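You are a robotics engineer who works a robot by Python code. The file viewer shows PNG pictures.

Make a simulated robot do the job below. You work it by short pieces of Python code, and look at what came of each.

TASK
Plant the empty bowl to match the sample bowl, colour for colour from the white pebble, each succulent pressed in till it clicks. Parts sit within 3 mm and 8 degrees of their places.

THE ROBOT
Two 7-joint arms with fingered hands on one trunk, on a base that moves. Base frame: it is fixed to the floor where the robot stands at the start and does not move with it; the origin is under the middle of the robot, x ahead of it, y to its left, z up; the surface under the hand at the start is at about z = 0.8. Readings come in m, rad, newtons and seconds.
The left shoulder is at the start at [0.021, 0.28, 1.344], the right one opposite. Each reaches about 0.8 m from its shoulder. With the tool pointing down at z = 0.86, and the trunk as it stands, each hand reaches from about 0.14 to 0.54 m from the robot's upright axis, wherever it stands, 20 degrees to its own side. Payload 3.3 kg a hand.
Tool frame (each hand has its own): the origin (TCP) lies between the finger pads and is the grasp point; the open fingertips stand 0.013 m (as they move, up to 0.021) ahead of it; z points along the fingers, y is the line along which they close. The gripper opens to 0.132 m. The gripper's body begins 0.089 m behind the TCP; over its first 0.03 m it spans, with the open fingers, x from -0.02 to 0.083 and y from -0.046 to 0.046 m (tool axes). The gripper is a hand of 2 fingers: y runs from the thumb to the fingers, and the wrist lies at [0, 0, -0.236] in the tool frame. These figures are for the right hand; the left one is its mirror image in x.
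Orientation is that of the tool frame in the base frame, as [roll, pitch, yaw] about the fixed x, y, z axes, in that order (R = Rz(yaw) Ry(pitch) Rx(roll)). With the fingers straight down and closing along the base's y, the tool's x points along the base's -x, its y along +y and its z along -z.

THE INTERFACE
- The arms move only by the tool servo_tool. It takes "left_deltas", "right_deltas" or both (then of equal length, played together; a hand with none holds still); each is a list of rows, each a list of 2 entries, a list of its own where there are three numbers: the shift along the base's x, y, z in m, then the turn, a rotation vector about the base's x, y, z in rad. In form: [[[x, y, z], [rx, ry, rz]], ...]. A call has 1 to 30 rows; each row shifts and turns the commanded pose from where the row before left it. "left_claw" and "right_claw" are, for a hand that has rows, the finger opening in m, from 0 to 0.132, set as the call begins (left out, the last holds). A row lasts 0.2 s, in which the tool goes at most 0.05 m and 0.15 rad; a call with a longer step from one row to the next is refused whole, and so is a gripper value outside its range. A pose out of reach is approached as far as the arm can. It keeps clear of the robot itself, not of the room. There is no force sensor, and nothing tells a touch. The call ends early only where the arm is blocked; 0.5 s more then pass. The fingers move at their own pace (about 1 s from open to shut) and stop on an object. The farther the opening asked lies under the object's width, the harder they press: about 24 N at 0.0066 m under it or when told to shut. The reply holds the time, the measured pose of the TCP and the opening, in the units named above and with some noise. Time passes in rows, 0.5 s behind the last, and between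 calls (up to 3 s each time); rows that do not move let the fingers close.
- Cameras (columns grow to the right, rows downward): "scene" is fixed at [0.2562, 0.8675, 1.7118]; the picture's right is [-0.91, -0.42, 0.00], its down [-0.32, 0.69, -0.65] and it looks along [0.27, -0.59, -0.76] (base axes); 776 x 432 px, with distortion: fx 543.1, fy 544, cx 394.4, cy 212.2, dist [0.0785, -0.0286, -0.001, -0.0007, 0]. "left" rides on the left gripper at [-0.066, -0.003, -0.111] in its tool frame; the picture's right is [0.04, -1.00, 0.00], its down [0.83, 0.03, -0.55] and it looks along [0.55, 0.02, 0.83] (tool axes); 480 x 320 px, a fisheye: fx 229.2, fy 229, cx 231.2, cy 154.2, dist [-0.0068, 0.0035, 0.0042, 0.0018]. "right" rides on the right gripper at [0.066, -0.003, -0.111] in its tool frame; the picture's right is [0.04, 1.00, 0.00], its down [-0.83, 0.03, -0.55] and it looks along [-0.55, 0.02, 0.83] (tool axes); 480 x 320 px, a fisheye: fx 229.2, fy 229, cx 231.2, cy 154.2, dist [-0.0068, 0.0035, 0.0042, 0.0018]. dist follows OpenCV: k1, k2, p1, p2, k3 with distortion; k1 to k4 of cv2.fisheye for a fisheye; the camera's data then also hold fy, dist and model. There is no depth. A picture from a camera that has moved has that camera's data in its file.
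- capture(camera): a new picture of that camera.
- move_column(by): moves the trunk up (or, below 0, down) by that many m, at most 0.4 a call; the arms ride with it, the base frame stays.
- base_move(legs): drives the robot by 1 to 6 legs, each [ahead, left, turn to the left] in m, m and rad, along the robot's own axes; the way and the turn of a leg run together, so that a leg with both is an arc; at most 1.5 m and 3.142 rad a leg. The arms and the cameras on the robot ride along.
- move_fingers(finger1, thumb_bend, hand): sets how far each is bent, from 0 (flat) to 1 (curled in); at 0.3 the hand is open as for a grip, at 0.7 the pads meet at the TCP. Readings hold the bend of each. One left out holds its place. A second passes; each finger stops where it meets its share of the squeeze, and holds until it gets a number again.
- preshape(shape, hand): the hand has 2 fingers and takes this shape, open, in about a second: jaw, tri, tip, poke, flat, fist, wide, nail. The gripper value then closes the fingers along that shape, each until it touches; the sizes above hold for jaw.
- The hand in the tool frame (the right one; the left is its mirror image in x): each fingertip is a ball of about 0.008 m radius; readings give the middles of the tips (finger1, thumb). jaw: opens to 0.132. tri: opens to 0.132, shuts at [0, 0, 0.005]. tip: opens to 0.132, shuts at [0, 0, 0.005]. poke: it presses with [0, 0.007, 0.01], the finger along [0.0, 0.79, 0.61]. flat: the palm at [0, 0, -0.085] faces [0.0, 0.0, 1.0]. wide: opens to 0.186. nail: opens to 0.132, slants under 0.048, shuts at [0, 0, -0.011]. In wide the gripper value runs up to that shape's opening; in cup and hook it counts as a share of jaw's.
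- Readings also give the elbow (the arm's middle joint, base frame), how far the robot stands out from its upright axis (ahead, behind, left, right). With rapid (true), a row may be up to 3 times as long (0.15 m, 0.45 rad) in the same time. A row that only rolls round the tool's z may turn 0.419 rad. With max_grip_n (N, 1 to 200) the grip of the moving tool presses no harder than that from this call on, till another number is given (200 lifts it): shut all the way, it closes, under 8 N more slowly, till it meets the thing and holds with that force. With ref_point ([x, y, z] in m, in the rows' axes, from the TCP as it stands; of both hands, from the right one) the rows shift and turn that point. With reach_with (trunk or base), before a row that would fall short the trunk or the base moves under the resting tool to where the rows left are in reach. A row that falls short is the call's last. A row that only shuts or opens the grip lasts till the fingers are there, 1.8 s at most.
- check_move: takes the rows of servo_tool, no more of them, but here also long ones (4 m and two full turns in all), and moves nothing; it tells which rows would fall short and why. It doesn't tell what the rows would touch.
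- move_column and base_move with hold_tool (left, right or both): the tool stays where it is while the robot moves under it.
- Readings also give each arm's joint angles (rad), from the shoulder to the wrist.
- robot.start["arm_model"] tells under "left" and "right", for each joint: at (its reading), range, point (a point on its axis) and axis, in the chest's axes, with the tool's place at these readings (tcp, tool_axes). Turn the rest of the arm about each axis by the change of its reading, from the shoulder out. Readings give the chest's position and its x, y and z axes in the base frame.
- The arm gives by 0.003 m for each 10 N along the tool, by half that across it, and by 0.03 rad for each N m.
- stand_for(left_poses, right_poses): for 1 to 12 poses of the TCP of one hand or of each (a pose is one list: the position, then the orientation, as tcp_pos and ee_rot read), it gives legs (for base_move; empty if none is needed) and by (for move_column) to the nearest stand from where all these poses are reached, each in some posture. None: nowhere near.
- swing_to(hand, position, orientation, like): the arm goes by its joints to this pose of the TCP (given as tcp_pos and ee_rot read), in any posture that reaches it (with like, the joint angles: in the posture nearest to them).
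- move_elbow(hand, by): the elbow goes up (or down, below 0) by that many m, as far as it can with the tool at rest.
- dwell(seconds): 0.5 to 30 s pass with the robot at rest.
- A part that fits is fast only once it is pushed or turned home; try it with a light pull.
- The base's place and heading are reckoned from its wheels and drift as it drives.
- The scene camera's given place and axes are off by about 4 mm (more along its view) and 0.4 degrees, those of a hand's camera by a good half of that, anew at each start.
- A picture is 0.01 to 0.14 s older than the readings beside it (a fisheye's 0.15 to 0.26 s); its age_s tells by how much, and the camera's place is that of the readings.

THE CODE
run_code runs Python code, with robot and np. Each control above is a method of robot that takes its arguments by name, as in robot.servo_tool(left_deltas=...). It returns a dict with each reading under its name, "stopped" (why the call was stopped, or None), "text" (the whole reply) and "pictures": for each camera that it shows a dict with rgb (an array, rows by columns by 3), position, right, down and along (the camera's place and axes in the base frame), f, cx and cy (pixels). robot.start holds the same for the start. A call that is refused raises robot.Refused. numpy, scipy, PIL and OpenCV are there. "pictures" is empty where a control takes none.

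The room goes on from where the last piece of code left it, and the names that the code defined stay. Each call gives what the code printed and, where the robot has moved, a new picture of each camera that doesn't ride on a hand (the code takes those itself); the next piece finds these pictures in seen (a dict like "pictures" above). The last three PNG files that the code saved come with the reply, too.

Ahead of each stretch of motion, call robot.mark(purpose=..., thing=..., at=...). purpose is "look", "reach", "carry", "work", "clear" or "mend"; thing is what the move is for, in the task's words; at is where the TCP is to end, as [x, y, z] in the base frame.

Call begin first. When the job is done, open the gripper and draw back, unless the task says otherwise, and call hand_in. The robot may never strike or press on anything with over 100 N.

Request:
begin()

```text
The code runs in /workdir/runs/start0.
time: 0.0
left_tcp_pos: [0.4181, 0.2338, 1.0984]
left_ee_rot: [-3.141, -0.002, 3.141]
left_width: 0.1318
left_shape: jaw
left_bend: [0.3, 0.3]
left_fingertips: [[0.0, 0.0741, 0.0043], [-0.0002, -0.0746, 0.0052]]
left_joint angles: [2.049, 0.419, -2.107, 1.67, -1.199, 0.394, -1.934]
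left_elbow: [0.2741, 0.3727, 1.4572]
right_tcp_pos: [0.3454, -0.0359, 1.1045]
right_ee_rot: [-3.14, -0.002, -3.142]
right_width: 0.1317
right_shape: jaw
right_bend: [0.3, 0.3]
right_fingertips: [[-0.0004, 0.0741, 0.0038], [0.0004, -0.0734, 0.005]]
right_joint angles: [2.145, -0.11, -2.037, 1.682, -0.981, 0.504, 1.808]
right_elbow: [0.27, -0.2219, 1.4894]
trunk travel left (down, up): [-0.625, 0.136]
robot x, y, heading: [-0.0007, 0.0005, 0.0]
stands out: [0.51, 0.28, 0.45, 0.336]
chest position: [0.0054, 0.0004, 1.3434]
chest axes: [[1.0, 0.0, -0.0072], [0.0, 1.0, -0.001], [0.0072, 0.001, 1.0]]
at 0 s; pictures: scene
```

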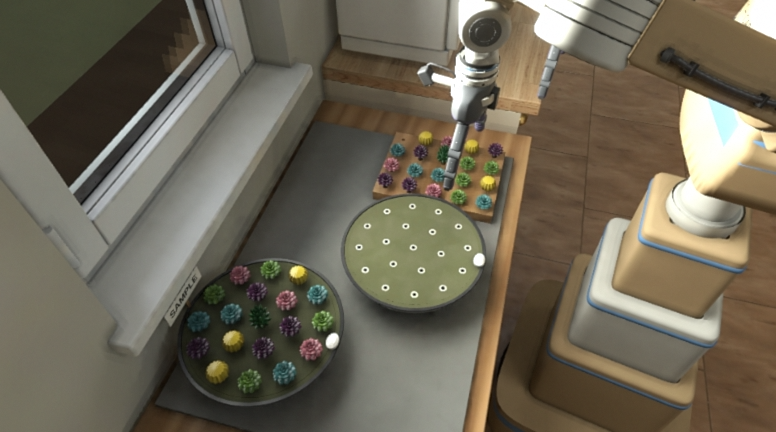

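```python
import cv2, json
from PIL import Image
print(robot.start.keys())
for c in ['scene','left','right']:
    r=robot.capture(camera=c)
    p=r['pictures'][c]
    print(c,{k:v for k,v in p.items() if k!='rgb'})
    im=Image.fromarray(p['rgb']); s=2 if c=='scene' else 3
    im.resize((im.width*s,im.height*s),Image.BICUBIC).save(f'{c}0.png')
print(r['text'])
print(robot.start['arm_model'])
```

```text
dict_keys(['stopped', 'text', 'time', 'left_tcp_pos', 'left_ee_rot', 'left_width', 'left_shape', 'left_bend', 'left_fingertips', 'left_joint angles', 'left_elbow', 'right_tcp_pos', 'right_ee_rot', 'right_width', 'right_shape', 'right_bend', 'right_fingertips', 'right_joint angles', 'right_elbow', 'trunk travel left (down, up)', 'robot x, y, heading', 'stands out', 'chest position', 'chest axes', 'pictures', 'arm_model'])
scene {'position': array([0.2562, 0.8675, 1.7118]), 'right': array([-0.909 , -0.4167,  0.    ]), 'down': array([-0.3174,  0.6924, -0.6479]), 'along': array([ 0.27  , -0.589 , -0.7617]), 'f': 543.1, 'cx': 394.4, 'cy': 212.2, 'fy': 544.0, 'dist': array([ 0.0785, -0.0286, -0.001 , -0.0007,  0.    ]), 'model': 'radial', 'age_s': 0.059}
left {'position': array([0.4846, 0.231 , 1.2075]), 'right': array([-3.950e-02, -9.992e-01, -4.000e-04]), 'down': array([-0.8325,  0.0327,  0.553 ]), 'along': array([-0.5526,  0.0221, -0.8331]), 'f': 229.2, 'cx': 231.2, 'cy': 154.2, 'fy': 229.0, 'dist': array([-0.0068,  0.0035,  0.0042,  0.0018]), 'model': 'fisheye', 'age_s': 0.197}
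right {'position': array([ 0.2797, -0.0383,  1.2156]), 'right': array([-0.0412,  0.9992, -0.0018]), 'down': array([0.8327, 0.0354, 0.5527]), 'along': array([ 0.5523,  0.0212, -0.8333]), 'f': 229.2, 'cx': 231.2, 'cy': 154.2, 'fy': 229.0, 'dist': array([-0.0068,  0.0035,  0.0042,  0.0018]), 'model': 'fisheye', 'age_s': 0.181}
taken
{'left': {'at': [2.04971, 0.41888, -2.10714, 1.66976, -1.19939, 0.39514, -1.93313], 'range': [[-1.15192, 2.96706], [-0.40143, 2.56563], [-2.56563, 2.56563], [0.03491, 2.51327], [-1.46608, 1.46608], [-2.00713, 2.00713], [-3.00197, 3.00197]], 'point': [[0.0147, 0.2128, 0.0012], [0.0147, 0.2788, 0.0012], [0.0854, 0.3143, 0.0383], [0.2658, 0.3749, 0.1166], [0.382, 0.2216, 0.0622], [0.4082, 0.2313, -0.0029], [0.4087, 0.2314, -0.0579]], 'axis': [[0.0, -1.0, -0.001], [-0.4643, -0.0009, 0.8857], [-0.8091, -0.4064, -0.4246], [0.215, 0.4677, -0.8574], [-0.8591, -0.3269, -0.3938], [-0.3547, 0.935, -0.0023], [-0.0097, -0.0013, 1.0]], 'slides': [False, False, False, False, False, False, False], 'tcp': [0.4105, 0.2316, -0.2392], 'tool_axes': [[-1.0, -0.0004, -0.0097], [-0.0004, 1.0, 0.0013], [0.0097, 0.0013, -1.0]]}, 'right': {'at': [2.14414, -0.10961, -2.0375, 1.6818, -0.98018, 0.5044, 1.80868], 'range': [[-1.15192, 2.96706], [-0.40143, 2.56563], [-2.56563, 2.56563], [0.03491, 2.51327], [-1.46608, 1.46608], [-2.00713, 2.00713], [-3.00197, 3.00197]], 'point': [[0.0147, -0.2156, 0.0007], [0.0147, -0.2816, 0.0007], [0.0874, -0.2721, 0.0481], [0.2618, -0.2248, 0.1465], [0.2997, -0.0465, 0.064], [0.3336, -0.0385, 0.0024], [0.3342, -0.0385, -0.0526]], 'axis': [[0.0, -1.0, -0.001], [0.5458, 0.0009, -0.8379], [0.8329, 0.1088, 0.5426], [-0.5287, 0.4465, 0.7219], [0.8459, 0.2066, 0.4917], [-0.2359, 0.9718, -0.0025], [0.01, -0.0001, -0.9999]], 'slides': [False, False,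 False, False, False, False, False], 'tcp': [0.336, -0.0385, -0.2339], 'tool_axes': [[-0.9999, -0.0003, -0.01], [-0.0003, 1.0, -0.0001], [0.01, -0.0001, -0.9999]]}}
at 0 s; pictures: scene0.png, left0.png, right0.png
```

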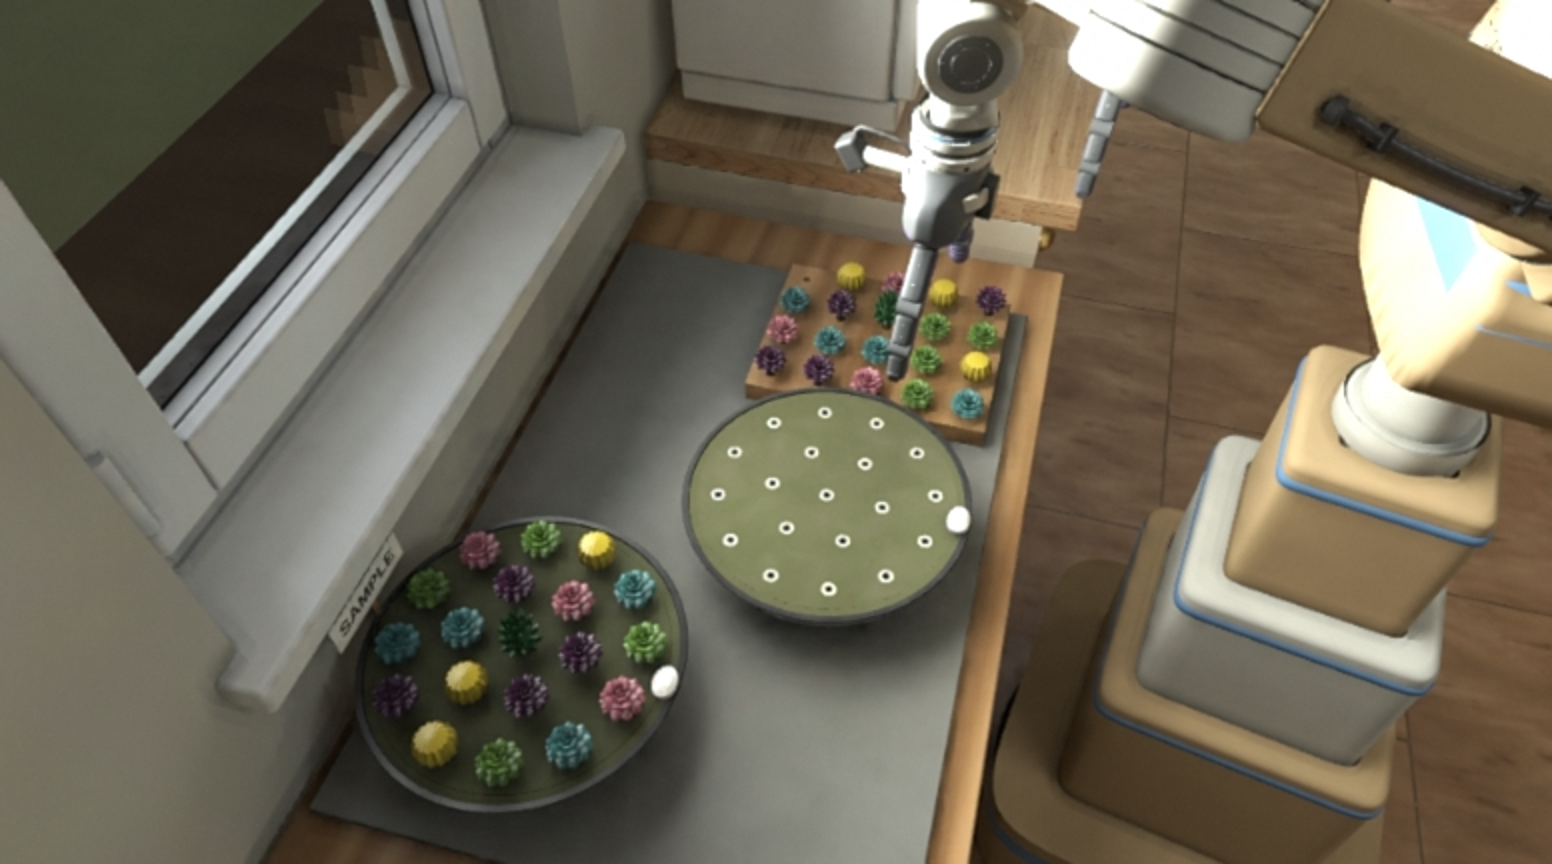

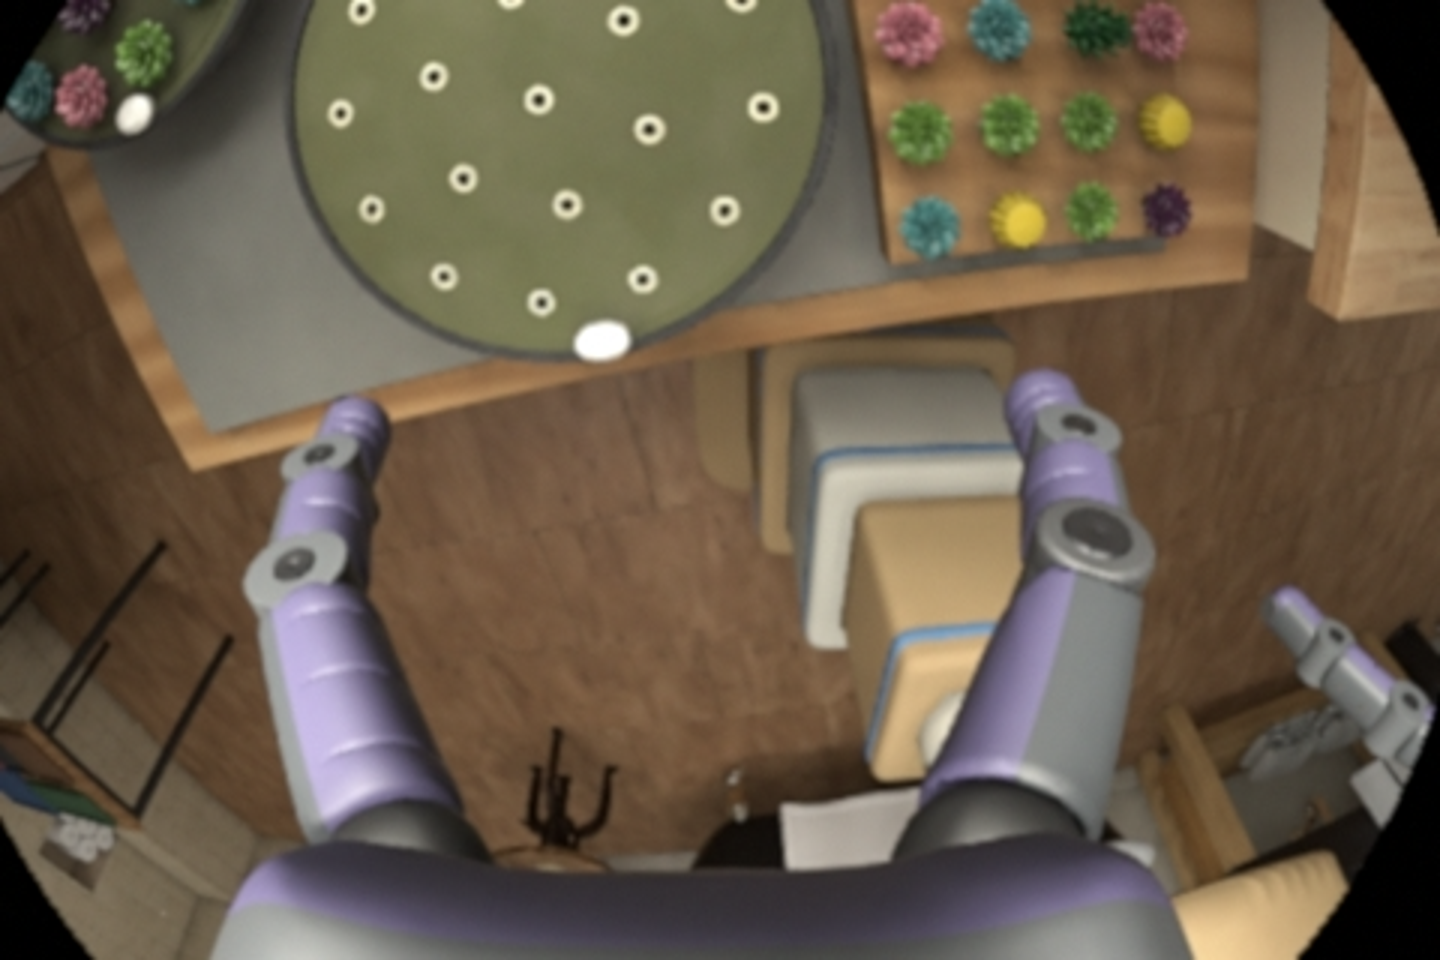

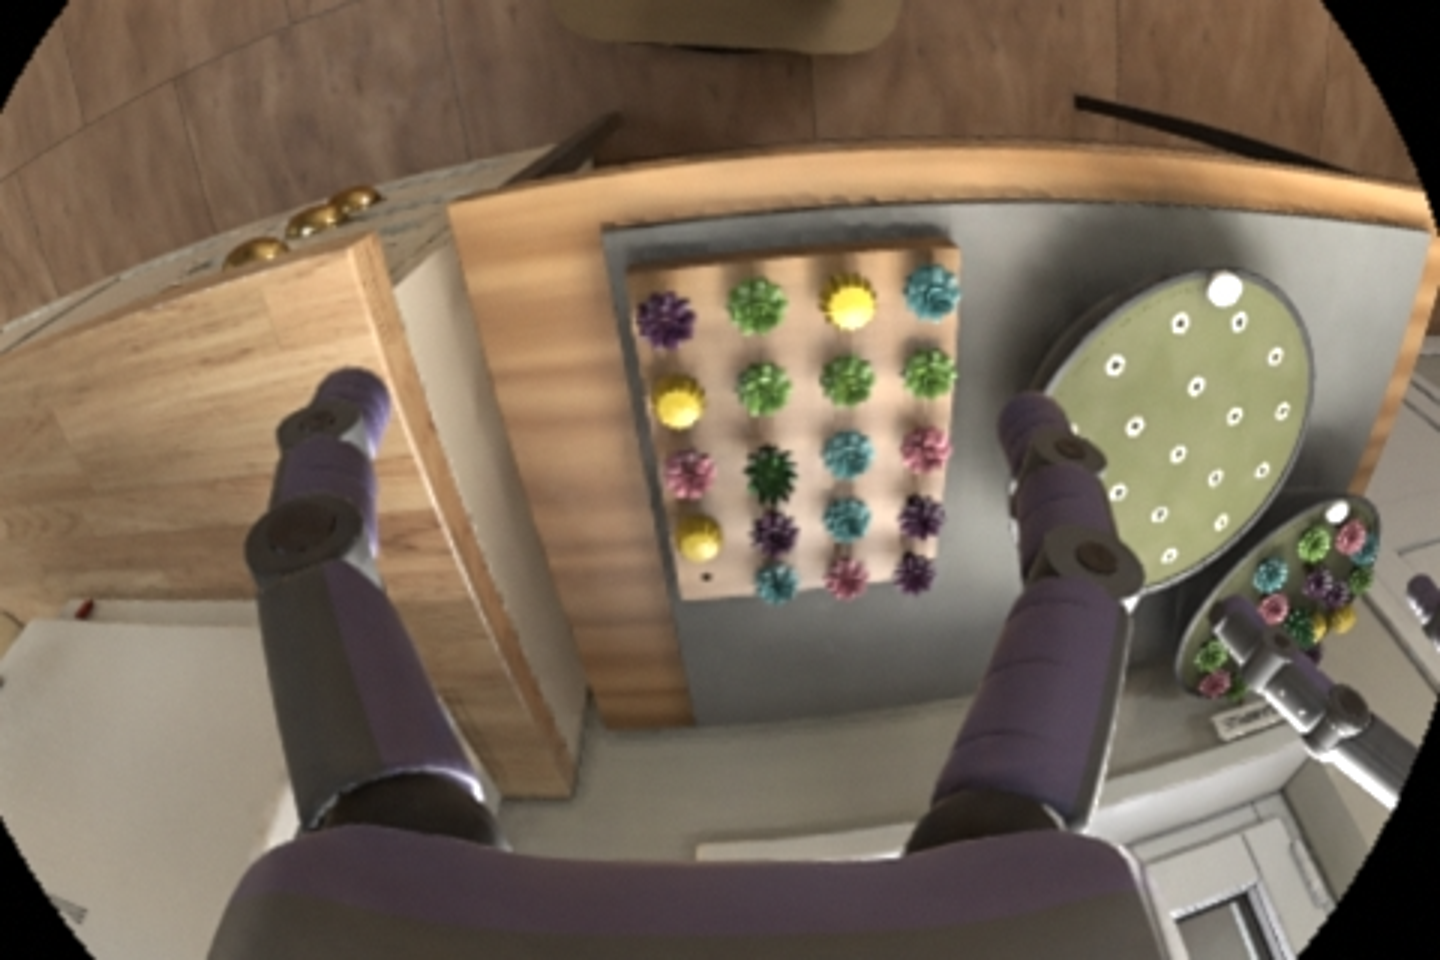

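```python
from scipy.spatial.transform import Rotation as Rot
from scipy.optimize import least_squares
def grab(c,n=4):
    acc=None; poss=[];axs=[]
    for i in range(n):
        r=robot.capture(camera=c); p=r['pictures'][c]
        acc=p['rgb'].astype(float) if acc is None else acc+p['rgb']
        poss.append(p['position']); axs.append(np.stack([p['right'],p['down'],p['along']],1))
    p=dict(p); p['rgb']=(acc/n).round().astype(np.uint8); p['f32']=(acc/n).astype(np.float32)
    p['position']=np.mean(poss,0)
    U,_,Vt=np.linalg.svd(np.mean(axs,0)); p['R']=U@Vt
    p['cam']=c
    return p
def proj(p,X,pos=None,R=None):
    X=np.atleast_2d(X).astype(float)
    pos=p['position'] if pos is None else pos; R=p['R'] if R is None else R
    c=(X-pos)@R
    d=p['dist']
    if p['model']=='fisheye':
        r=np.hypot(c[:,0],c[:,1]); th=np.arctan2(r,c[:,2])
        td=th*(1+d[0]*th**2+d[1]*th**4+d[2]*th**6+d[3]*th**8)
        s=td/np.maximum(r,1e-12)
        x=c[:,0]*s;y=c[:,1]*s
    else:
        a=c[:,0]/c[:,2];b=c[:,1]/c[:,2];r2=a*a+b*b
        k=1+d[0]*r2+d[1]*r2**2+d[4]*r2**3
        x=a*k+2*d[2]*a*b+d[3]*(r2+2*a*a); y=b*k+d[2]*(r2+2*b*b)+2*d[3]*a*b
    return np.stack([p['f']*x+p['cx'],p['fy']*y+p['cy']],1)
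def ray(p,uv,R=None):
    uv=np.atleast_2d(uv).astype(float); R=p['R'] if R is None else R
    x=(uv[:,0]-p['cx'])/p['f']; y=(uv[:,1]-p['cy'])/p['fy']; d=p['dist']
    if p['model']=='fisheye':
        td=np.hypot(x,y); th=td.copy()
        for i in range(20): th=td/(1+d[0]*th**2+d[1]*th**4+d[2]*th**6+d[3]*th**8)
        s=np.sin(th)/np.maximum(td,1e-12)
        c=np.stack([x*s,y*s,np.cos(th)],1)
    else:
        K=np.array([[p['f'],0,p['cx']],[0,p['fy'],p['cy']],[0,0,1]])
        u=cv2.undistortPoints(uv.reshape(-1,1,2),K,np.array(d)).reshape(-1,2)
        c=np.c_[u,np.ones(len(u))]; c/=np.linalg.norm(c,axis=1,keepdims=True)
    return c@R.T
def onz(p,uv,z):
    d=ray(p,uv); t=(z-p['position'][2])/d[:,2]
    return p['position']+d*t[:,None]
def tri(obs):
    A=np.zeros((3,3));b=np.zeros(3)
    for p,uv in obs:
        d=ray(p,uv)[0]; M=np.eye(3)-np.outer(d,d); A+=M;b+=M@p['position']
    X=np.linalg.solve(A,b)
    return X,[float(np.linalg.norm(proj(p,X)[0]-uv)) for p,uv in obs]
def crop(p,box,s,name):
    im=Image.fromarray(p['rgb']).crop(box); im.resize((im.width*s,im.height*s),Image.BICUBIC).save(name)
S0=grab('scene',8);L0=grab('left',8);R0=grab('right',8)
crop(S0,(170,245,360,415),7,'a.png')
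crop(S0,(335,120,535,320),6,'b.png')
crop(R0,(195,70,335,215),8,'c.png')
print(S0['position'],L0['position'],R0['position'])
print(robot.capture(camera='left').keys())
```

```text
[0.2562 0.8675 1.7118] [0.4846 0.231  1.2075] [ 0.2797 -0.0383  1.2156]
dict_keys(['stopped', 'text', 'taken', 'pictures'])
at 0 s; pictures: a.png, b.png, c.png
```

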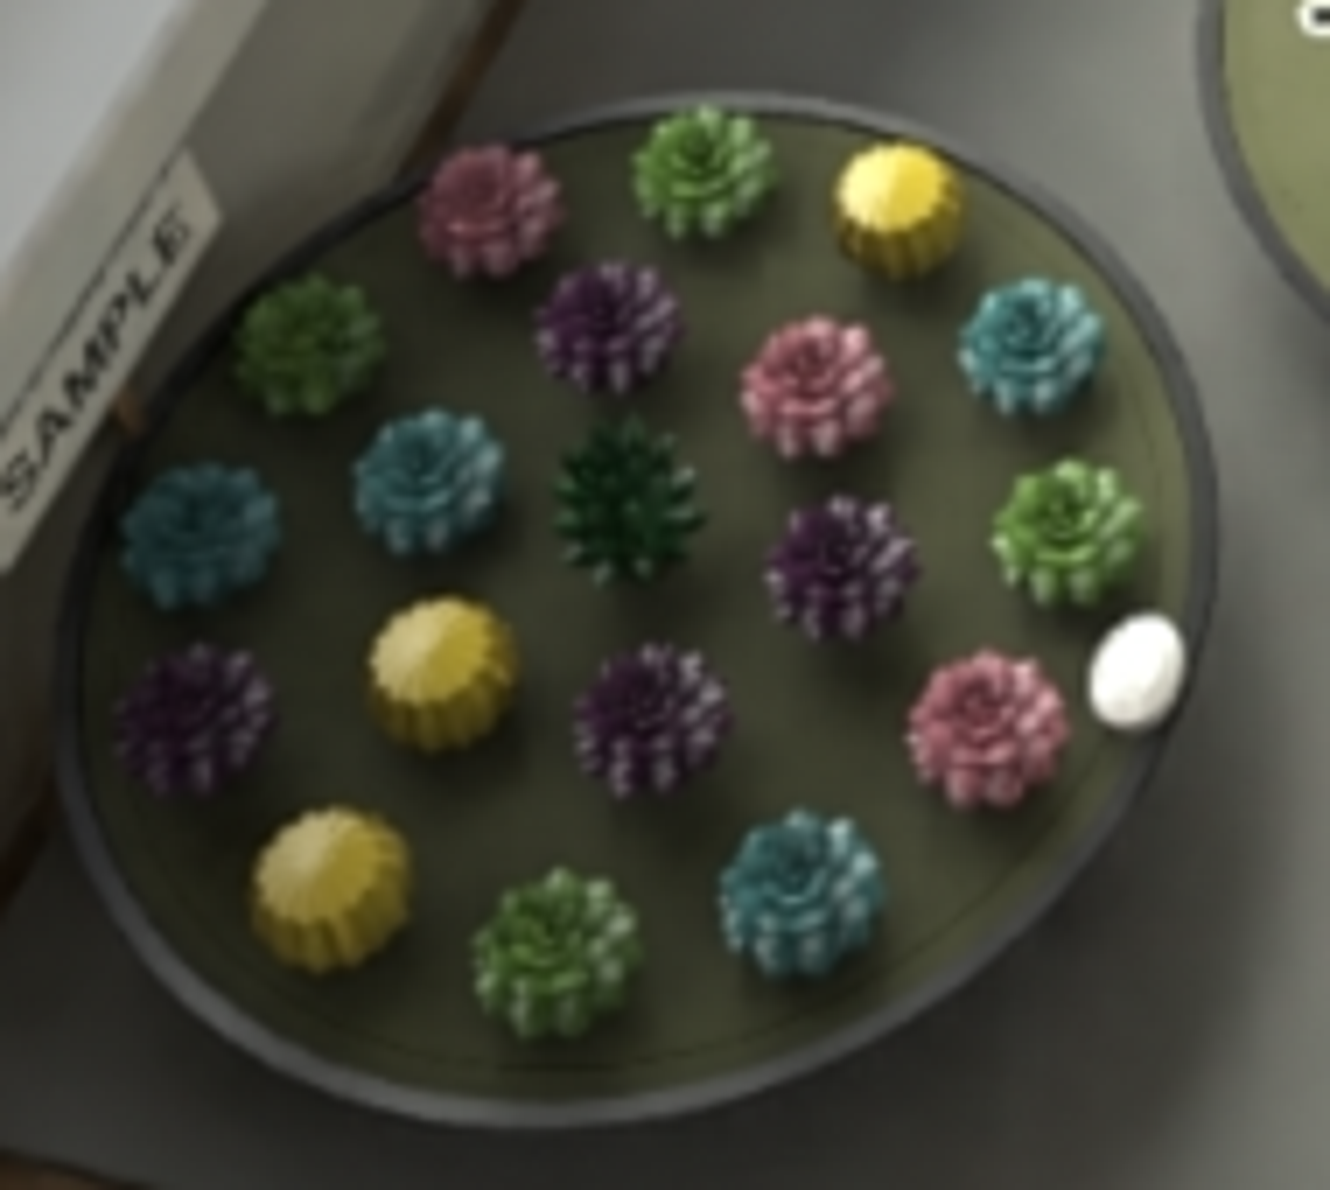

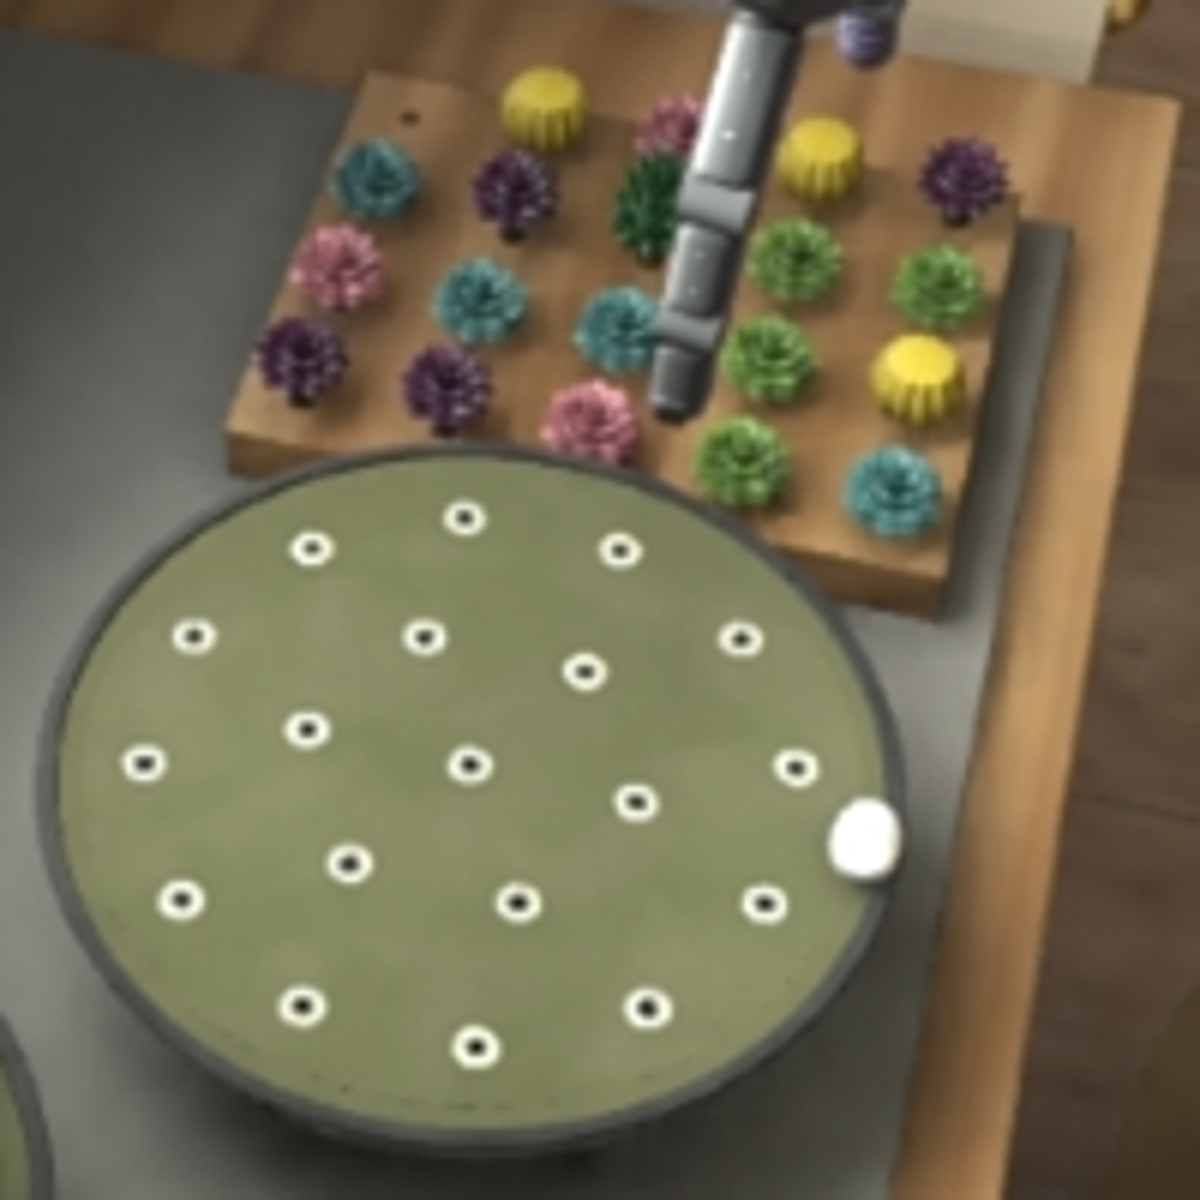

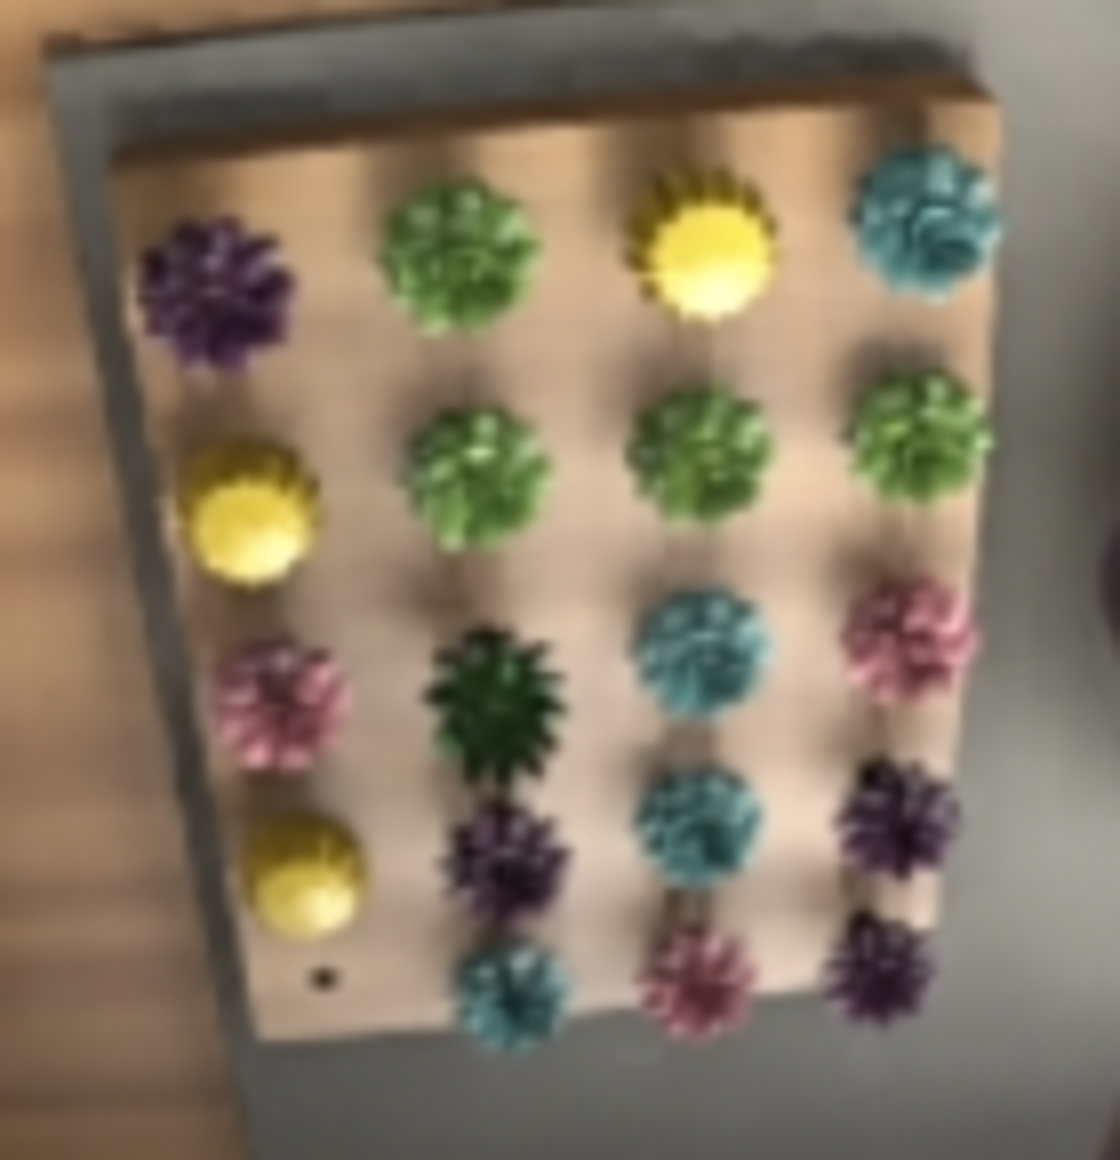

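```python
from scipy import ndimage as ndi
def ring_center(p,uv,rad):
    # centroid of white ring (blue channel over the moss), filled
    f=p['f32'][...,2]
    s=6
    u,v=uv
    for it in range(3):
        n=int(rad*s)
        xs=u+np.arange(-n,n+1)/s; ys=v+np.arange(-n,n+1)/s
        X,Y=np.meshgrid(xs,ys)
        P=cv2.remap(f,X.astype(np.float32),Y.astype(np.float32),cv2.INTER_CUBIC)
        rr=np.hypot(X-u,Y-v)
        bg=np.median(P[(rr>rad*0.85)&(rr<=rad)]); top=np.percentile(P[rr<rad*.8],97)
        m=(P>bg+0.4*(top-bg))&(rr<rad)
        lab,k=ndi.label(m)
        if k==0: return None
        sz=ndi.sum(m,lab,range(1,k+1)); m=lab==(1+np.argmax(sz))
        hull=cv2.convexHull(np.argwhere(m)[:,::-1].astype(np.int32))
        mm=np.zeros(m.shape,np.uint8); cv2.fillConvexPoly(mm,hull,1); mm=mm>0
        u,v=X[mm].mean(),Y[mm].mean()
    return np.array([u,v]),np.sqrt(mm.sum()/np.pi)/s
sc=np.array([(826,494),(882,507),(865,463),(811,452),(772,483),(786,527),(843,541),
 (935,496),(917,453),(877,423),(825,412),(774,423),(735,452),(718,494),(730,540),(771,575),(829,589),(886,576),(925,541)])/2-0.25
scc=np.array([ring_center(S0,u,6.5)[0] for u in sc])
print(np.round(scc-sc,2))
# centre
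for z in [0.85,0.87,0.89,0.91]:
    X=onz(S0,scc[:1],z); print(z,X,proj(L0,X)*3,proj(R0,X)*3)
```

```text
[[ 0.14  0.27]
 [-0.19  0.07]
 [-0.22  0.19]
 [ 0.06 -0.01]
 [-0.03 -0.11]
 [ 0.07  0.21]
 [-0.32 -0.3 ]
 [-0.01 -0.28]
 [-0.22 -0.23]
 [-0.4   0.02]
 [-0.27  0.14]
 [-0.3  -0.27]
 [-0.37 -0.16]
 [-0.16  0.  ]
 [ 0.01 -0.23]
 [-0.33  0.01]
 [-0.42 -0.2 ]
 [-0.25 -0.13]
 [-0.26 -0.02]]
0.85 [[0.49091312 0.26783715 0.85      ]] [[618.55830035  52.94616393]] [[1110.89075004  441.07051834]]
0.87 [[0.48546607 0.28175367 0.87      ]] [[585.42830095  66.13094494]] [[1141.18085971  450.60145848]]
0.89 [[0.48001903 0.29567019 0.89      ]] [[548.9889926   81.49843195]] [[1172.26920203  460.60670367]]
0.91 [[0.47457198 0.30958671 0.91      ]] [[508.98664012  99.44046309]] [[1204.06341838  471.07508346]]
at 0 s; pictures: none, as the robot has not moved
```

```python
Xs=onz(S0,scc,0.894)
def match(p,Xs,pts3x,rad):
    pts=np.array(pts3x)/3-1/3
    pr=proj(p,Xs); out={}
    for q in pts:
        c=ring_center(p,q,rad)[0]
        i=np.argmin(np.linalg.norm(pr-c,axis=1)); out[i]=c
    return out
Lpts=[(623,20),(433,76),(538,99),(340,113),(763,107),(649,129),(463,178),(567,204),(371,208),(724,210),(443,276),(642,279),(541,302)]
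Rpts=[(1180,322),(1239,321),(1275,356),(1115,364),(1196,386),(1282,411),(1234,415),(1135,426),(1178,454),(1215,477),(1262,470),(1118,492),(1160,514),(1221,522),(1169,555)]
mL=match(L0,Xs,Lpts,8);mR=match(R0,Xs,Rpts,5.5)
print(sorted(mL),sorted(mR))
for i in range(19):
    o=[(S0,scc[i])]
    if i in mL:o.append((L0,mL[i]))
    if i in mR:o.append((R0,mR[i]))
    s=''
    if len(o)>1: X,e=tri(o); s+=f'{np.round(X,4)} {np.round(e,1)}'
    if len(o)==3: X,e=tri(o[1:]); s+=f' LR {np.round(X,4)} {np.round(e,1)}'
    print(i,s)
```

```text
[np.int64(0), np.int64(1), np.int64(2), np.int64(3), np.int64(5), np.int64(6), np.int64(7), np.int64(8), np.int64(9), np.int64(15), np.int64(16), np.int64(17), np.int64(18)] [np.int64(0), np.int64(1), np.int64(2), np.int64(3), np.int64(4), np.int64(5), np.int64(6), np.int64(7), np.int64(8), np.int64(13), np.int64(14), np.int64(15), np.int64(16), np.int64(17), np.int64(18)]
0 [0.4753 0.2988 0.8917] [2.3 2.5 1.4] LR [0.4741 0.301  0.8874] [1.3 0.8]
1 [0.4236 0.2905 0.8918] [1.9 2.1 1.4] LR [0.4221 0.2927 0.8876] [1.1 0.7]
2 [0.4567 0.2499 0.8919] [2.2 2.5 1.5] LR [0.4554 0.2518 0.8872] [1.2 0.8]
3 [0.5085 0.2585 0.8914] [2.5 2.9 1.5] LR [0.5074 0.2605 0.8866] [1.3 0.8]
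4 [0.5291 0.3061 0.8899] [1.7 1.5]
5 [0.4938 0.3479 0.8912] [2.4 2.3 1.3] LR [0.4924 0.3502 0.8873] [1.1 0.7]
6 [0.4422 0.3394 0.8914] [2.  2.  1.3] LR [0.4407 0.3417 0.8875] [1.1 0.7]
7 [0.3835 0.2576 0.8921] [1.7 1.9 1.6] LR [0.3819 0.2597 0.8876] [0.9 0.7]
8 [0.4164 0.2172 0.8924] [2.  2.4 1.7] LR [0.4149 0.2191 0.8873] [1.1 0.8]
9 [0.4652 0.2035 0.9028] [0.8 1.2]
10 
11 
12 
13 [0.5697 0.3393 0.8893] [2.  1.6]
14 [0.5367 0.3797 0.8889] [1.7 1.3]
15 [0.4855 0.3993 0.8906] [2.4 2.1 1.1] LR [0.484  0.4014 0.8876] [1.1 0.7]
16 [0.4341 0.3906 0.8909] [2.  1.9 1.1] LR [0.4325 0.3926 0.8881] [1.1 0.7]
17 [0.3936 0.3576 0.8914] [1.7 1.7 1.2] LR [0.392  0.3597 0.8882] [1.  0.7]
18 [0.3751 0.309  0.8917] [1.6 1.7 1.4] LR [0.3734 0.3112 0.8879] [0.9 0.7]
at 0 s; pictures: none, as the robot has not moved
```

```python
def sb(u,v): return np.array([335+u/6-0.5,120+v/6-0.5])
def rc(u,v): return np.array([195+u/8-0.5,70+v/8-0.5])
def s2(u,v): return np.array([u/2-0.5,v/2-0.5])
def x3(u,v): return np.array([u/3-0.5,v/3-0.5])
np.set_printoptions(suppress=True,precision=4,linewidth=160)
print('empty hole',tri([(S0,sb(410,118)),(R0,rc(323,977))]))
print('tray corners')
print(tri([(S0,sb(368,72)),(R0,rc(255,1042))]))
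print(tri([(S0,sb(945,578)),(R0,rc(1000,100))]))
print(tri([(S0,sb(228,430)),(R0,rc(925,985))]))
print('table corner',tri([(S0,s2(1063,273)),(R0,x3(450,205)),(L0,x3(1246,277))]))
print('table L',onz(L0,x3(192,470),0.8), onz(S0,s2(975,860),0.8), onz(S0,s2(648,201),0.8))
# heads
TS={ (0,0):(965,178),(0,1):(940,287),(0,2):(918,378),(0,3):(893,490),
 (1,0):(820,158),(1,1):(797,260),(1,2):(770,360),(1,3):(742,462),
 (2,3):(590,425),(2,2):(622,328),
 (3,0):(544,108),(3,1):(515,190),(3,2):(480,300),(3,3):(447,385),
 (4,1):(376,180),(4,2):(339,267),(4,3):(302,358)}
TR={(0,0):(217,293),(0,1):(459,255),(0,2):(703,243),(0,3):(926,221),
 (1,0):(250,512),(1,1):(477,476),(1,2):(700,455),(1,3):(917,435),
 (2,0):(281,705),(2,1):(495,704),(2,2):(701,652),(2,3):(908,640),
 (3,0):(304,875),(3,1):(507,860),(3,2):(699,825),(3,3):(899,818),
 (4,1):(513,995),(4,2):(697,980),(4,3):(881,970)}
TL={(0,0):(1166,210),(0,1):(1091,211),(0,2):(1018,221),(0,3):(930,227),(1,0):(1165,122),(1,1):(1089,122),(1,2):(1009,126),(1,3):(920,132),(2,0):(1160,31),(2,1):(1097,29),(2,2):(999,30),(2,3):(909,34)}
for k in TR:
    o=[(R0,rc(*TR[k]))]
    if k in TS:o.append((S0,sb(*TS[k])))
    if k in TL:o.append((L0,x3(*TL[k])))
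    X,e=tri(o); print(k,X,np.round(e,1), tri([o[0],o[-1]])[0] if k in TL else '')
print('base front',onz(R0,x3(730,48),0.1),onz(R0,x3(730,48),0.2),onz(R0,x3(730,48),0.3),onz(R0,x3(880,45),0.3))
print('base scene',[onz(S0,s2(995,760),z) for z in (0.1,0.2,0.3)])
print('legs',tri([(R0,x3(620,118))]*1+[(R0,x3(621,118))]) if 0 else onz(R0,x3(620,118),0), onz(R0,x3(1078,100),0))
print('pebbles',tri([(S0,sb(865,838)),(L0,x3(602,341)),(R0,x3(1224,288))]),tri([(S0,s2(665,682)),(L0,x3(135,114)),(R0,x3(1337,511))]))
print('sill',[onz(S0,s2(625,140),z) for z in (0.9,0.95,1.0,1.05)],[onz(S0,s2(275,705),z) for z in (0.9,0.95,1.0,1.05)])
```

```text
empty hole (array([ 0.637 , -0.0179,  0.8384]), [2.353095547995633, 2.435380525036938])
tray corners
(array([ 0.664 , -0.0363,  0.8378]), [2.197639835974566, 2.216050744587549])
(array([0.3729, 0.1189, 0.841 ]), [1.2194210963333612, 1.3960158531284637])
(array([0.6314, 0.1604, 0.8402]), [0.9746842848753348, 0.8981327952369037])
table corner (array([ 0.3695, -0.1876,  0.8064]), [2.8219560220506463, 2.1859748623984907, 2.228528624897612])
table L [[0.2255 0.6854 0.8   ]] [[0.2486 0.5217 0.8   ]] [[ 0.9133 -0.1141  0.8   ]]
(0, 0) [ 0.4229 -0.0481  0.8618] [1.9 2.8 2.7] [ 0.422  -0.0486  0.854 ]
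(0, 1) [0.4149 0.0024 0.8542] [1.9 2.6 2.6] [0.4138 0.0024 0.8465]
(0, 2) [0.4067 0.0533 0.8591] [1.9 2.4 2.6] [0.4052 0.0538 0.8523]
(0, 3) [0.3989 0.1037 0.8544] [1.9 2.3 2.7] [0.3974 0.105  0.847 ]
(1, 0) [ 0.4762 -0.0398  0.8585] [1.7 2.9 2.6] [ 0.4752 -0.04    0.8519]
(1, 1) [0.4673 0.0108 0.8538] [1.8 2.8 2.8] [0.4666 0.011  0.8466]
(1, 2) [0.4592 0.0613 0.853 ] [1.7 2.5 2.7] [0.4582 0.062  0.8464]
(1, 3) [0.4511 0.1123 0.853 ] [1.9 2.6 2.7] [0.4502 0.1136 0.8456]
(2, 0) [ 0.5286 -0.0311  0.8505] [0.6 0.6] [ 0.5286 -0.0311  0.8505]
(2, 1) [0.5198 0.0188 0.8604] [0.4 0.4] [0.5198 0.0188 0.8604]
(2, 2) [0.5123 0.0699 0.8532] [1.9 3.2 3.1] [0.5113 0.0707 0.8462]
(2, 3) [0.5044 0.1209 0.8561] [1.8 3.  3. ] [0.5033 0.122  0.8497]
(3, 0) [ 0.5836 -0.0256  0.8575] [2.6 2.3] 
(3, 1) [0.5741 0.0253 0.8614] [2.9 2.6] 
(3, 2) [0.5667 0.0758 0.8533] [2.4 2.3] 
(3, 3) [0.5576 0.1267 0.8607] [2.5 2.4] 
(4, 1) [0.6282 0.034  0.8531] [2.4 2.3] 
(4, 2) [0.6201 0.0844 0.8551] [2.5 2.5] 
(4, 3) [0.6114 0.1355 0.8595] [2.2 2.3] 
base front [[0.2535 0.012  0.1   ]] [[0.2558 0.0074 0.2   ]] [[0.2582 0.0029 0.3   ]] [[0.2337 0.1946 0.3   ]]
base scene [array([[0.261 , 0.1016, 0.1   ]]), array([[0.2607, 0.1491, 0.2   ]]), array([[0.2604, 0.1966, 0.3   ]])]
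legs [[ 0.3814 -0.1647  0.    ]] [[0.2461 0.6678 0.    ]]
pebbles (array([0.3548, 0.279 , 0.8986]), [1.766670426664205, 2.0194680222075374, 1.7915871514155588]) (array([0.5191, 0.5299, 0.8956]), [2.6234404356348224, 2.1504102525686917, 0.8628992708688313])
sill [array([[ 0.9261, -0.0995,  0.9   ]]), array([[ 0.8849, -0.0399,  0.95  ]]), array([[0.8436, 0.0196, 1.    ]]), array([[0.8023, 0.0792, 1.05  ]])] [array([[0.7934, 0.6738, 0.9   ]]), array([[0.7603, 0.6857, 0.95  ]]), array([[0.7272, 0.6977, 1.    ]]), array([[0.6941, 0.7096, 1.05  ]])]
at 0 s; pictures: none, as the robot has not moved
```

```python
print('grey corner',tri([(S0,s2(1180,603)),(L0,x3(818,458))]))
print('tan corner',tri([(S0,s2(1283,470)),(L0,x3(900,635))]))
print('low corner',tri([(S0,s2(1098,705)),(L0,x3(765,350))]))
print('base',tri([(S0,s2(1000,745)),(L0,x3(700,450))]))
o=[np.pi,0,np.pi]
pts=[(0.628,0.034,0.85),(0.584,-0.03,0.85),(0.42,-0.05,0.85),(0.61,0.135,0.85),(0.40,0.105,0.85),(0.57,0.34,0.90),(0.485,0.40,0.90),(0.373,0.31,0.90),(0.575,0.29,0.95),(0.628,0.034,0.95)]
for h in ['left','right']:
    for yaw in [np.pi,np.pi-0.6,np.pi+0.6,np.pi/2,-np.pi/2,0]:
        r=robot.stand_for(**{h+'_poses':[list(p)+[np.pi,0,yaw] for p in pts]})
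        print(h,round(yaw,2),r['text'])
```

```text
grey corner (array([0.1347, 0.1286, 0.6823]), [1.9531827871004797, 1.4754356184260087])
tan corner (array([0.1017, 0.0884, 0.8793]), [4.496432792757439, 3.5850480451798954])
low corner (array([0.1659, 0.1666, 0.4913]), [1.629496070425127, 1.1278961377147707])
base (array([0.2153, 0.2948, 0.6863]), [37.53222826577933, 29.523981695461828])
left 3.14 legs: [[0.075, -0.075, 0.0], [0.0, 0.0, -0.524]]
by: -0.1
left 2.54 legs: [[0.075, -0.075, 0.0], [0.0, 0.0, -0.524]]
by: -0.1
left 3.74 legs: [[0.075, -0.075, 0.0], [0.0, 0.0, -0.524]]
by: -0.1
left 1.57 legs: [[0.075, -0.075, 0.0], [0.0, 0.0, -0.524]]
by: -0.1
left -1.57 legs: [[0.075, -0.075, 0.0], [0.0, 0.0, -0.524]]
by: -0.1
left 0 legs: [[0.075, -0.075, 0.0], [0.0, 0.0, -0.524]]
by: -0.1
right 3.14 legs: [[0.15, 0.3, 0.0], [0.0, 0.0, 0.262]]
by: -0.1
right 2.54 legs: [[0.15, 0.3, 0.0], [0.0, 0.0, 0.262]]
by: -0.1
right 3.74 legs: [[0.15, 0.3, 0.0], [0.0, 0.0, 0.262]]
by: -0.1
right 1.57 legs: [[0.075, 0.225, 0.0], [0.0, 0.0, 1.047]]
by: 0.0
right -1.57 legs: [[0.15, 0.3, 0.0], [0.0, 0.0, 0.262]]
by: -0.1
right 0 legs: [[0.15, 0.3, 0.0], [0.0, 0.0, 0.262]]
by: -0.1
at 0 s; pictures: scene
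```

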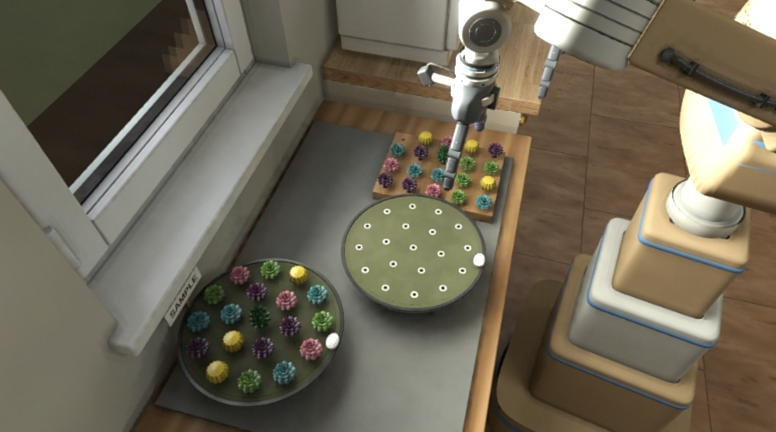

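```python
AM=robot.start['arm_model']
def fk(h,q):
    m=AM[h]; Rr=np.eye(3); t=np.zeros(3); P=[];A=[]
    for i in range(7):
        a=np.array(m['axis'][i]);a=a/np.linalg.norm(a); p=np.array(m['point'][i])
        P.append(Rr@p+t);A.append(Rr@a)
        Ri=Rot.from_rotvec(a*(q[i]-m['at'][i])).as_matrix()
        t=Rr@(p-Ri@p)+t; Rr=Rr@Ri
    T=np.array(m['tool_axes']).T
    return Rr@np.array(m['tcp'])+t,Rr@T,np.array(P),np.array(A)
def ik(h,pos,Rt,q0,w=0.02):
    lim=np.array(AM[h]['range']); q=np.array(q0,float); mid=lim.mean(1); half=(lim[:,1]-lim[:,0])/2
    for it in range(80):
        x,Rr,P,A=fk(h,q)
        e=np.r_[pos-x,0.3*Rot.from_matrix(Rt@Rr.T).as_rotvec()]
        J=np.r_[np.cross(A,x-P).T,0.3*A.T]
        Jp=J.T@np.linalg.inv(J@J.T+1e-4*np.eye(6))
        g=-((q-mid)/half)**5*0.3
        dq=Jp@e+(np.eye(7)-np.linalg.pinv(J)@J)@g*(it<65)
        dq*=min(1,0.3/np.abs(dq).max())
        q=np.clip(q+dq,lim[:,0],lim[:,1])
    return q,np.linalg.norm(e),np.minimum(q-lim[:,0],lim[:,1]-q)
def Rdown(yaw): return Rot.from_euler('xyz',[np.pi,0,yaw]).as_matrix()
def Rz(a): return Rot.from_euler('z',a).as_matrix()
print('black legs',onz(L0,x3(160,545),0),onz(L0,x3(228,637),0),onz(L0,x3(45,568),0))
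n_=np.array([0.987,0.161]);t_=np.array([-0.161,0.987])
pts=[(0.628,0.034,0.85),(0.584,-0.03,0.85),(0.42,-0.05,0.85),(0.61,0.135,0.85),(0.40,0.105,0.85),(0.57,0.34,0.90),(0.537,0.38,0.90),(0.485,0.40,0.90),(0.39,0.36,0.90),(0.575,0.29,0.97),(0.628,0.034,0.97)]
for (n,t,hd,dz) in [(0.10,0.27,0.45,-0.05),(0.10,0.27,0.45,0),(0.10,0.22,0.6,-0.05),(0.12,0.27,0.35,-0.05),(0.08,0.25,0.7,-0.05),(0.10,0.27,0.45,-0.1)]:
    b=n*n_+t*t_; out=[]
    for p in pts:
        pc=Rz(-hd)@(np.array(p)-np.r_[b,1.3434+dz])-[0.0054,0,0]
        q,e,mg=ik('right',pc,Rz(-hd)@Rdown(np.pi+0.8),AM['right']['at'])
        out.append((round(e,3),round(q[3],2),round(mg[[0,1,2,4,5]].min(),2),round(q[6],2)))
    print(np.round(b,3),hd,dz,[tuple(map(float,o)) for o in out])
```

```text
black legs [[-0.5442  1.8755  0.    ]] [[-0.9308  1.8055  0.    ]] [[-0.6801  2.6634  0.    ]]
[0.055 0.283] 0.45 -0.05 [(0.0, 1.07, 0.3, -0.12), (0.0, 1.36, 0.32, -0.13), (0.0, 2.11, 0.46, 0.14), (0.0, 1.12, 0.29, 0.14), (0.0, 2.19, 0.26, 0.86), (0.0, 0.7, 0.24, 0.41), (0.0, 0.67, 0.25, 0.52), (0.0, 0.93, 0.24, 0.74), (0.0, 1.6, 0.3, 1.24), (0.0, 1.18, 0.24, 0.6), (0.0, 1.34, 0.15, 0.05)]
[0.055 0.283] 0.45 0 [(0.0, 0.84, 0.36, -0.26), (0.0, 1.19, 0.4, -0.23), (0.0, 1.95, 0.61, 0.03), (0.0, 0.9, 0.33, -0.03), (0.0, 2.01, 0.33, 0.66), (0.0, 0.49, 0.29, 0.41), (0.0, 0.5, 0.18, 0.56), (0.0, 0.67, 0.22, 0.54), (0.0, 1.46, 0.28, 1.11), (0.0, 1.08, 0.25, 0.52), (0.0, 1.26, 0.21, -0.0)]
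[0.063 0.233] 0.6 -0.05 [(0.0, 1.38, 0.31, 0.11), (0.0, 1.63, 0.34, 0.08), (0.0, 2.28, 0.59, 0.32), (0.0, 1.37, 0.3, 0.36), (0.0, 2.29, 0.25, 1.16), (0.0, 0.9, 0.24, 0.61), (0.0, 0.81, 0.24, 0.67), (0.0, 0.98, 0.25, 0.87), (0.0, 1.59, 0.29, 1.36), (0.0, 1.34, 0.24, 0.78), (0.0, 1.62, 0.11, 0.26)]
[0.075 0.286] 0.35 -0.05 [(0.0, 1.01, 0.29, -0.13), (0.0, 1.33, 0.31, -0.12), (0.0, 2.1, 0.36, 0.16), (0.0, 1.05, 0.28, 0.12), (0.0, 2.16, 0.26, 0.87), (0.0, 0.59, 0.21, 0.44), (0.0, 0.59, 0.09, 0.59), (0.0, 0.8, 0.12, 0.68), (0.0, 1.54, 0.29, 1.2), (0.0, 1.1, 0.24, 0.57), (0.0, 1.3, 0.17, 0.06)]
[0.039 0.26 ] 0.7 -0.05 [(0.0, 1.37, 0.34, -0.0), (0.0, 1.59, 0.45, -0.02), (0.0, 2.23, 0.8, 0.15), (0.0, 1.43, 0.31, 0.28), (0.0, 2.34, 0.27, 0.96), (0.0, 1.18, 0.26, 0.67), (0.0, 1.15, 0.26, 0.78), (0.0, 1.29, 0.27, 0.98), (0.0, 1.8, 0.3, 1.42), (0.0, 1.5, 0.22, 0.77), (0.0, 1.57, 0.02, 0.1)]
[0.055 0.283] 0.45 -0.1 [(0.0, 1.21, 0.24, -0.03), (0.0, 1.48, 0.22, -0.06), (0.0, 2.25, 0.29, 0.25), (0.0, 1.27, 0.25, 0.25), (0.0, 2.35, 0.21, 1.03), (0.0, 0.88, 0.23, 0.53), (0.0, 0.86, 0.24, 0.63), (0.0, 1.08, 0.26, 0.86), (0.0, 1.71, 0.31, 1.33), (0.0, 1.24, 0.23, 0.63), (0.0, 1.37, 0.09, 0.06)]
at 0 s; pictures: none, as the robot has not moved
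```

```python
smp=[('dark',519,633),('purple',580,652),('pink',573,600),('purple',513,582),('teal',462,627),('yellow',466,682),('purple',525,694),
('green',645,641),('teal',634,588),('yellow',597,549),('green',540,538),('pink',480,549),('green',428,588),('teal',397,641),('purple',395,694),('yellow',434,743),('green',498,762),('teal',569,745),('pink',622,697)]
Xm=onz(S0,np.array([s2(u,v) for _,u,v in smp]),0.905); cm=Xm.mean(0); pm=onz(S0,s2(665,682),0.899)[0]
Xe=onz(S0,scc,0.892); ce=Xe.mean(0); pe=onz(S0,sb(865,838),0.899)[0]
ang=lambda v:np.degrees(np.arctan2(v[1],v[0]))
for i in range(19):
    print(i,smp[i][0],round(np.linalg.norm((Xm[i]-cm)[:2]),3),round((ang(Xm[i]-cm)-ang(pm-cm))%360),'|',round(np.linalg.norm((Xe[i]-ce)[:2]),3),round((ang(Xe[i]-ce)-ang(pe-ce))%360))
WANT=[s[0] for s in smp]
th=0.6
V=np.array([[np.sin(th),-(1-np.cos(th))],[1-np.cos(th),np.sin(th)]])/th
al=np.linalg.solve(V,[0.05,0.255]); print(al)
robot.mark(purpose='reach',thing='succulents in the tray',at=[0.355,0.42,1.10])
r=robot.base_move(legs=[[float(al[0]),float(al[1]),th]])
print(r['text'])
```

```text
0 dark 0.006 129 | 0.0 89
1 purple 0.052 3 | 0.053 360
2 pink 0.053 61 | 0.053 60
3 purple 0.058 122 | 0.053 120
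4 teal 0.052 183 | 0.053 180
5 yellow 0.053 242 | 0.053 240
6 purple 0.05 300 | 0.053 300
7 green 0.103 15 | 0.102 15
8 teal 0.101 45 | 0.102 45
9 yellow 0.103 76 | 0.102 75
10 green 0.101 106 | 0.102 105
11 pink 0.103 136 | 0.102 135
12 green 0.1 167 | 0.102 165
13 teal 0.101 197 | 0.102 195
14 purple 0.103 224 | 0.102 225
15 yellow 0.103 257 | 0.102 255
16 green 0.105 287 | 0.102 285
17 teal 0.106 316 | 0.102 315
18 pink 0.103 346 | 0.102 345
[0.125  0.2323]
time: 2.5
left_tcp_pos: [0.2611, 0.6933, 1.0977]
left_ee_rot: [-3.139, -0.004, -2.532]
left_width: 0.1318
left_shape: jaw
left_bend: [0.3, 0.3]
left_fingertips: [[0.0, 0.0741, 0.0043], [-0.0002, -0.0746, 0.0052]]
left_joint angles: [2.049, 0.421, -2.108, 1.669, -1.199, 0.396, -1.936]
left_elbow: [0.0586, 0.7243, 1.4547]
right_tcp_pos: [0.3531, 0.4275, 1.1053]
right_ee_rot: [-3.137, -0.003, -2.533]
right_width: 0.1317
right_shape: jaw
right_bend: [0.3, 0.3]
right_fingertips: [[-0.0004, 0.0741, 0.0038], [0.0004, -0.0734, 0.005]]
right_joint angles: [2.143, -0.112, -2.039, 1.679, -0.981, 0.508, 1.806]
right_elbow: [0.3979, 0.2312, 1.4902]
trunk travel left (down, up): [-0.625, 0.136]
robot x, y, heading: [0.0509, 0.2583, 0.607]
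stands out: [0.511, 0.296, 0.451, 0.335]
chest position: [0.0544, 0.2655, 1.3437]
chest axes: [[0.821, 0.5708, -0.0073], [-0.5708, 0.8211, -0.0017], [0.005, 0.0056, 1.0]]
at 2 s; pictures: scene
```

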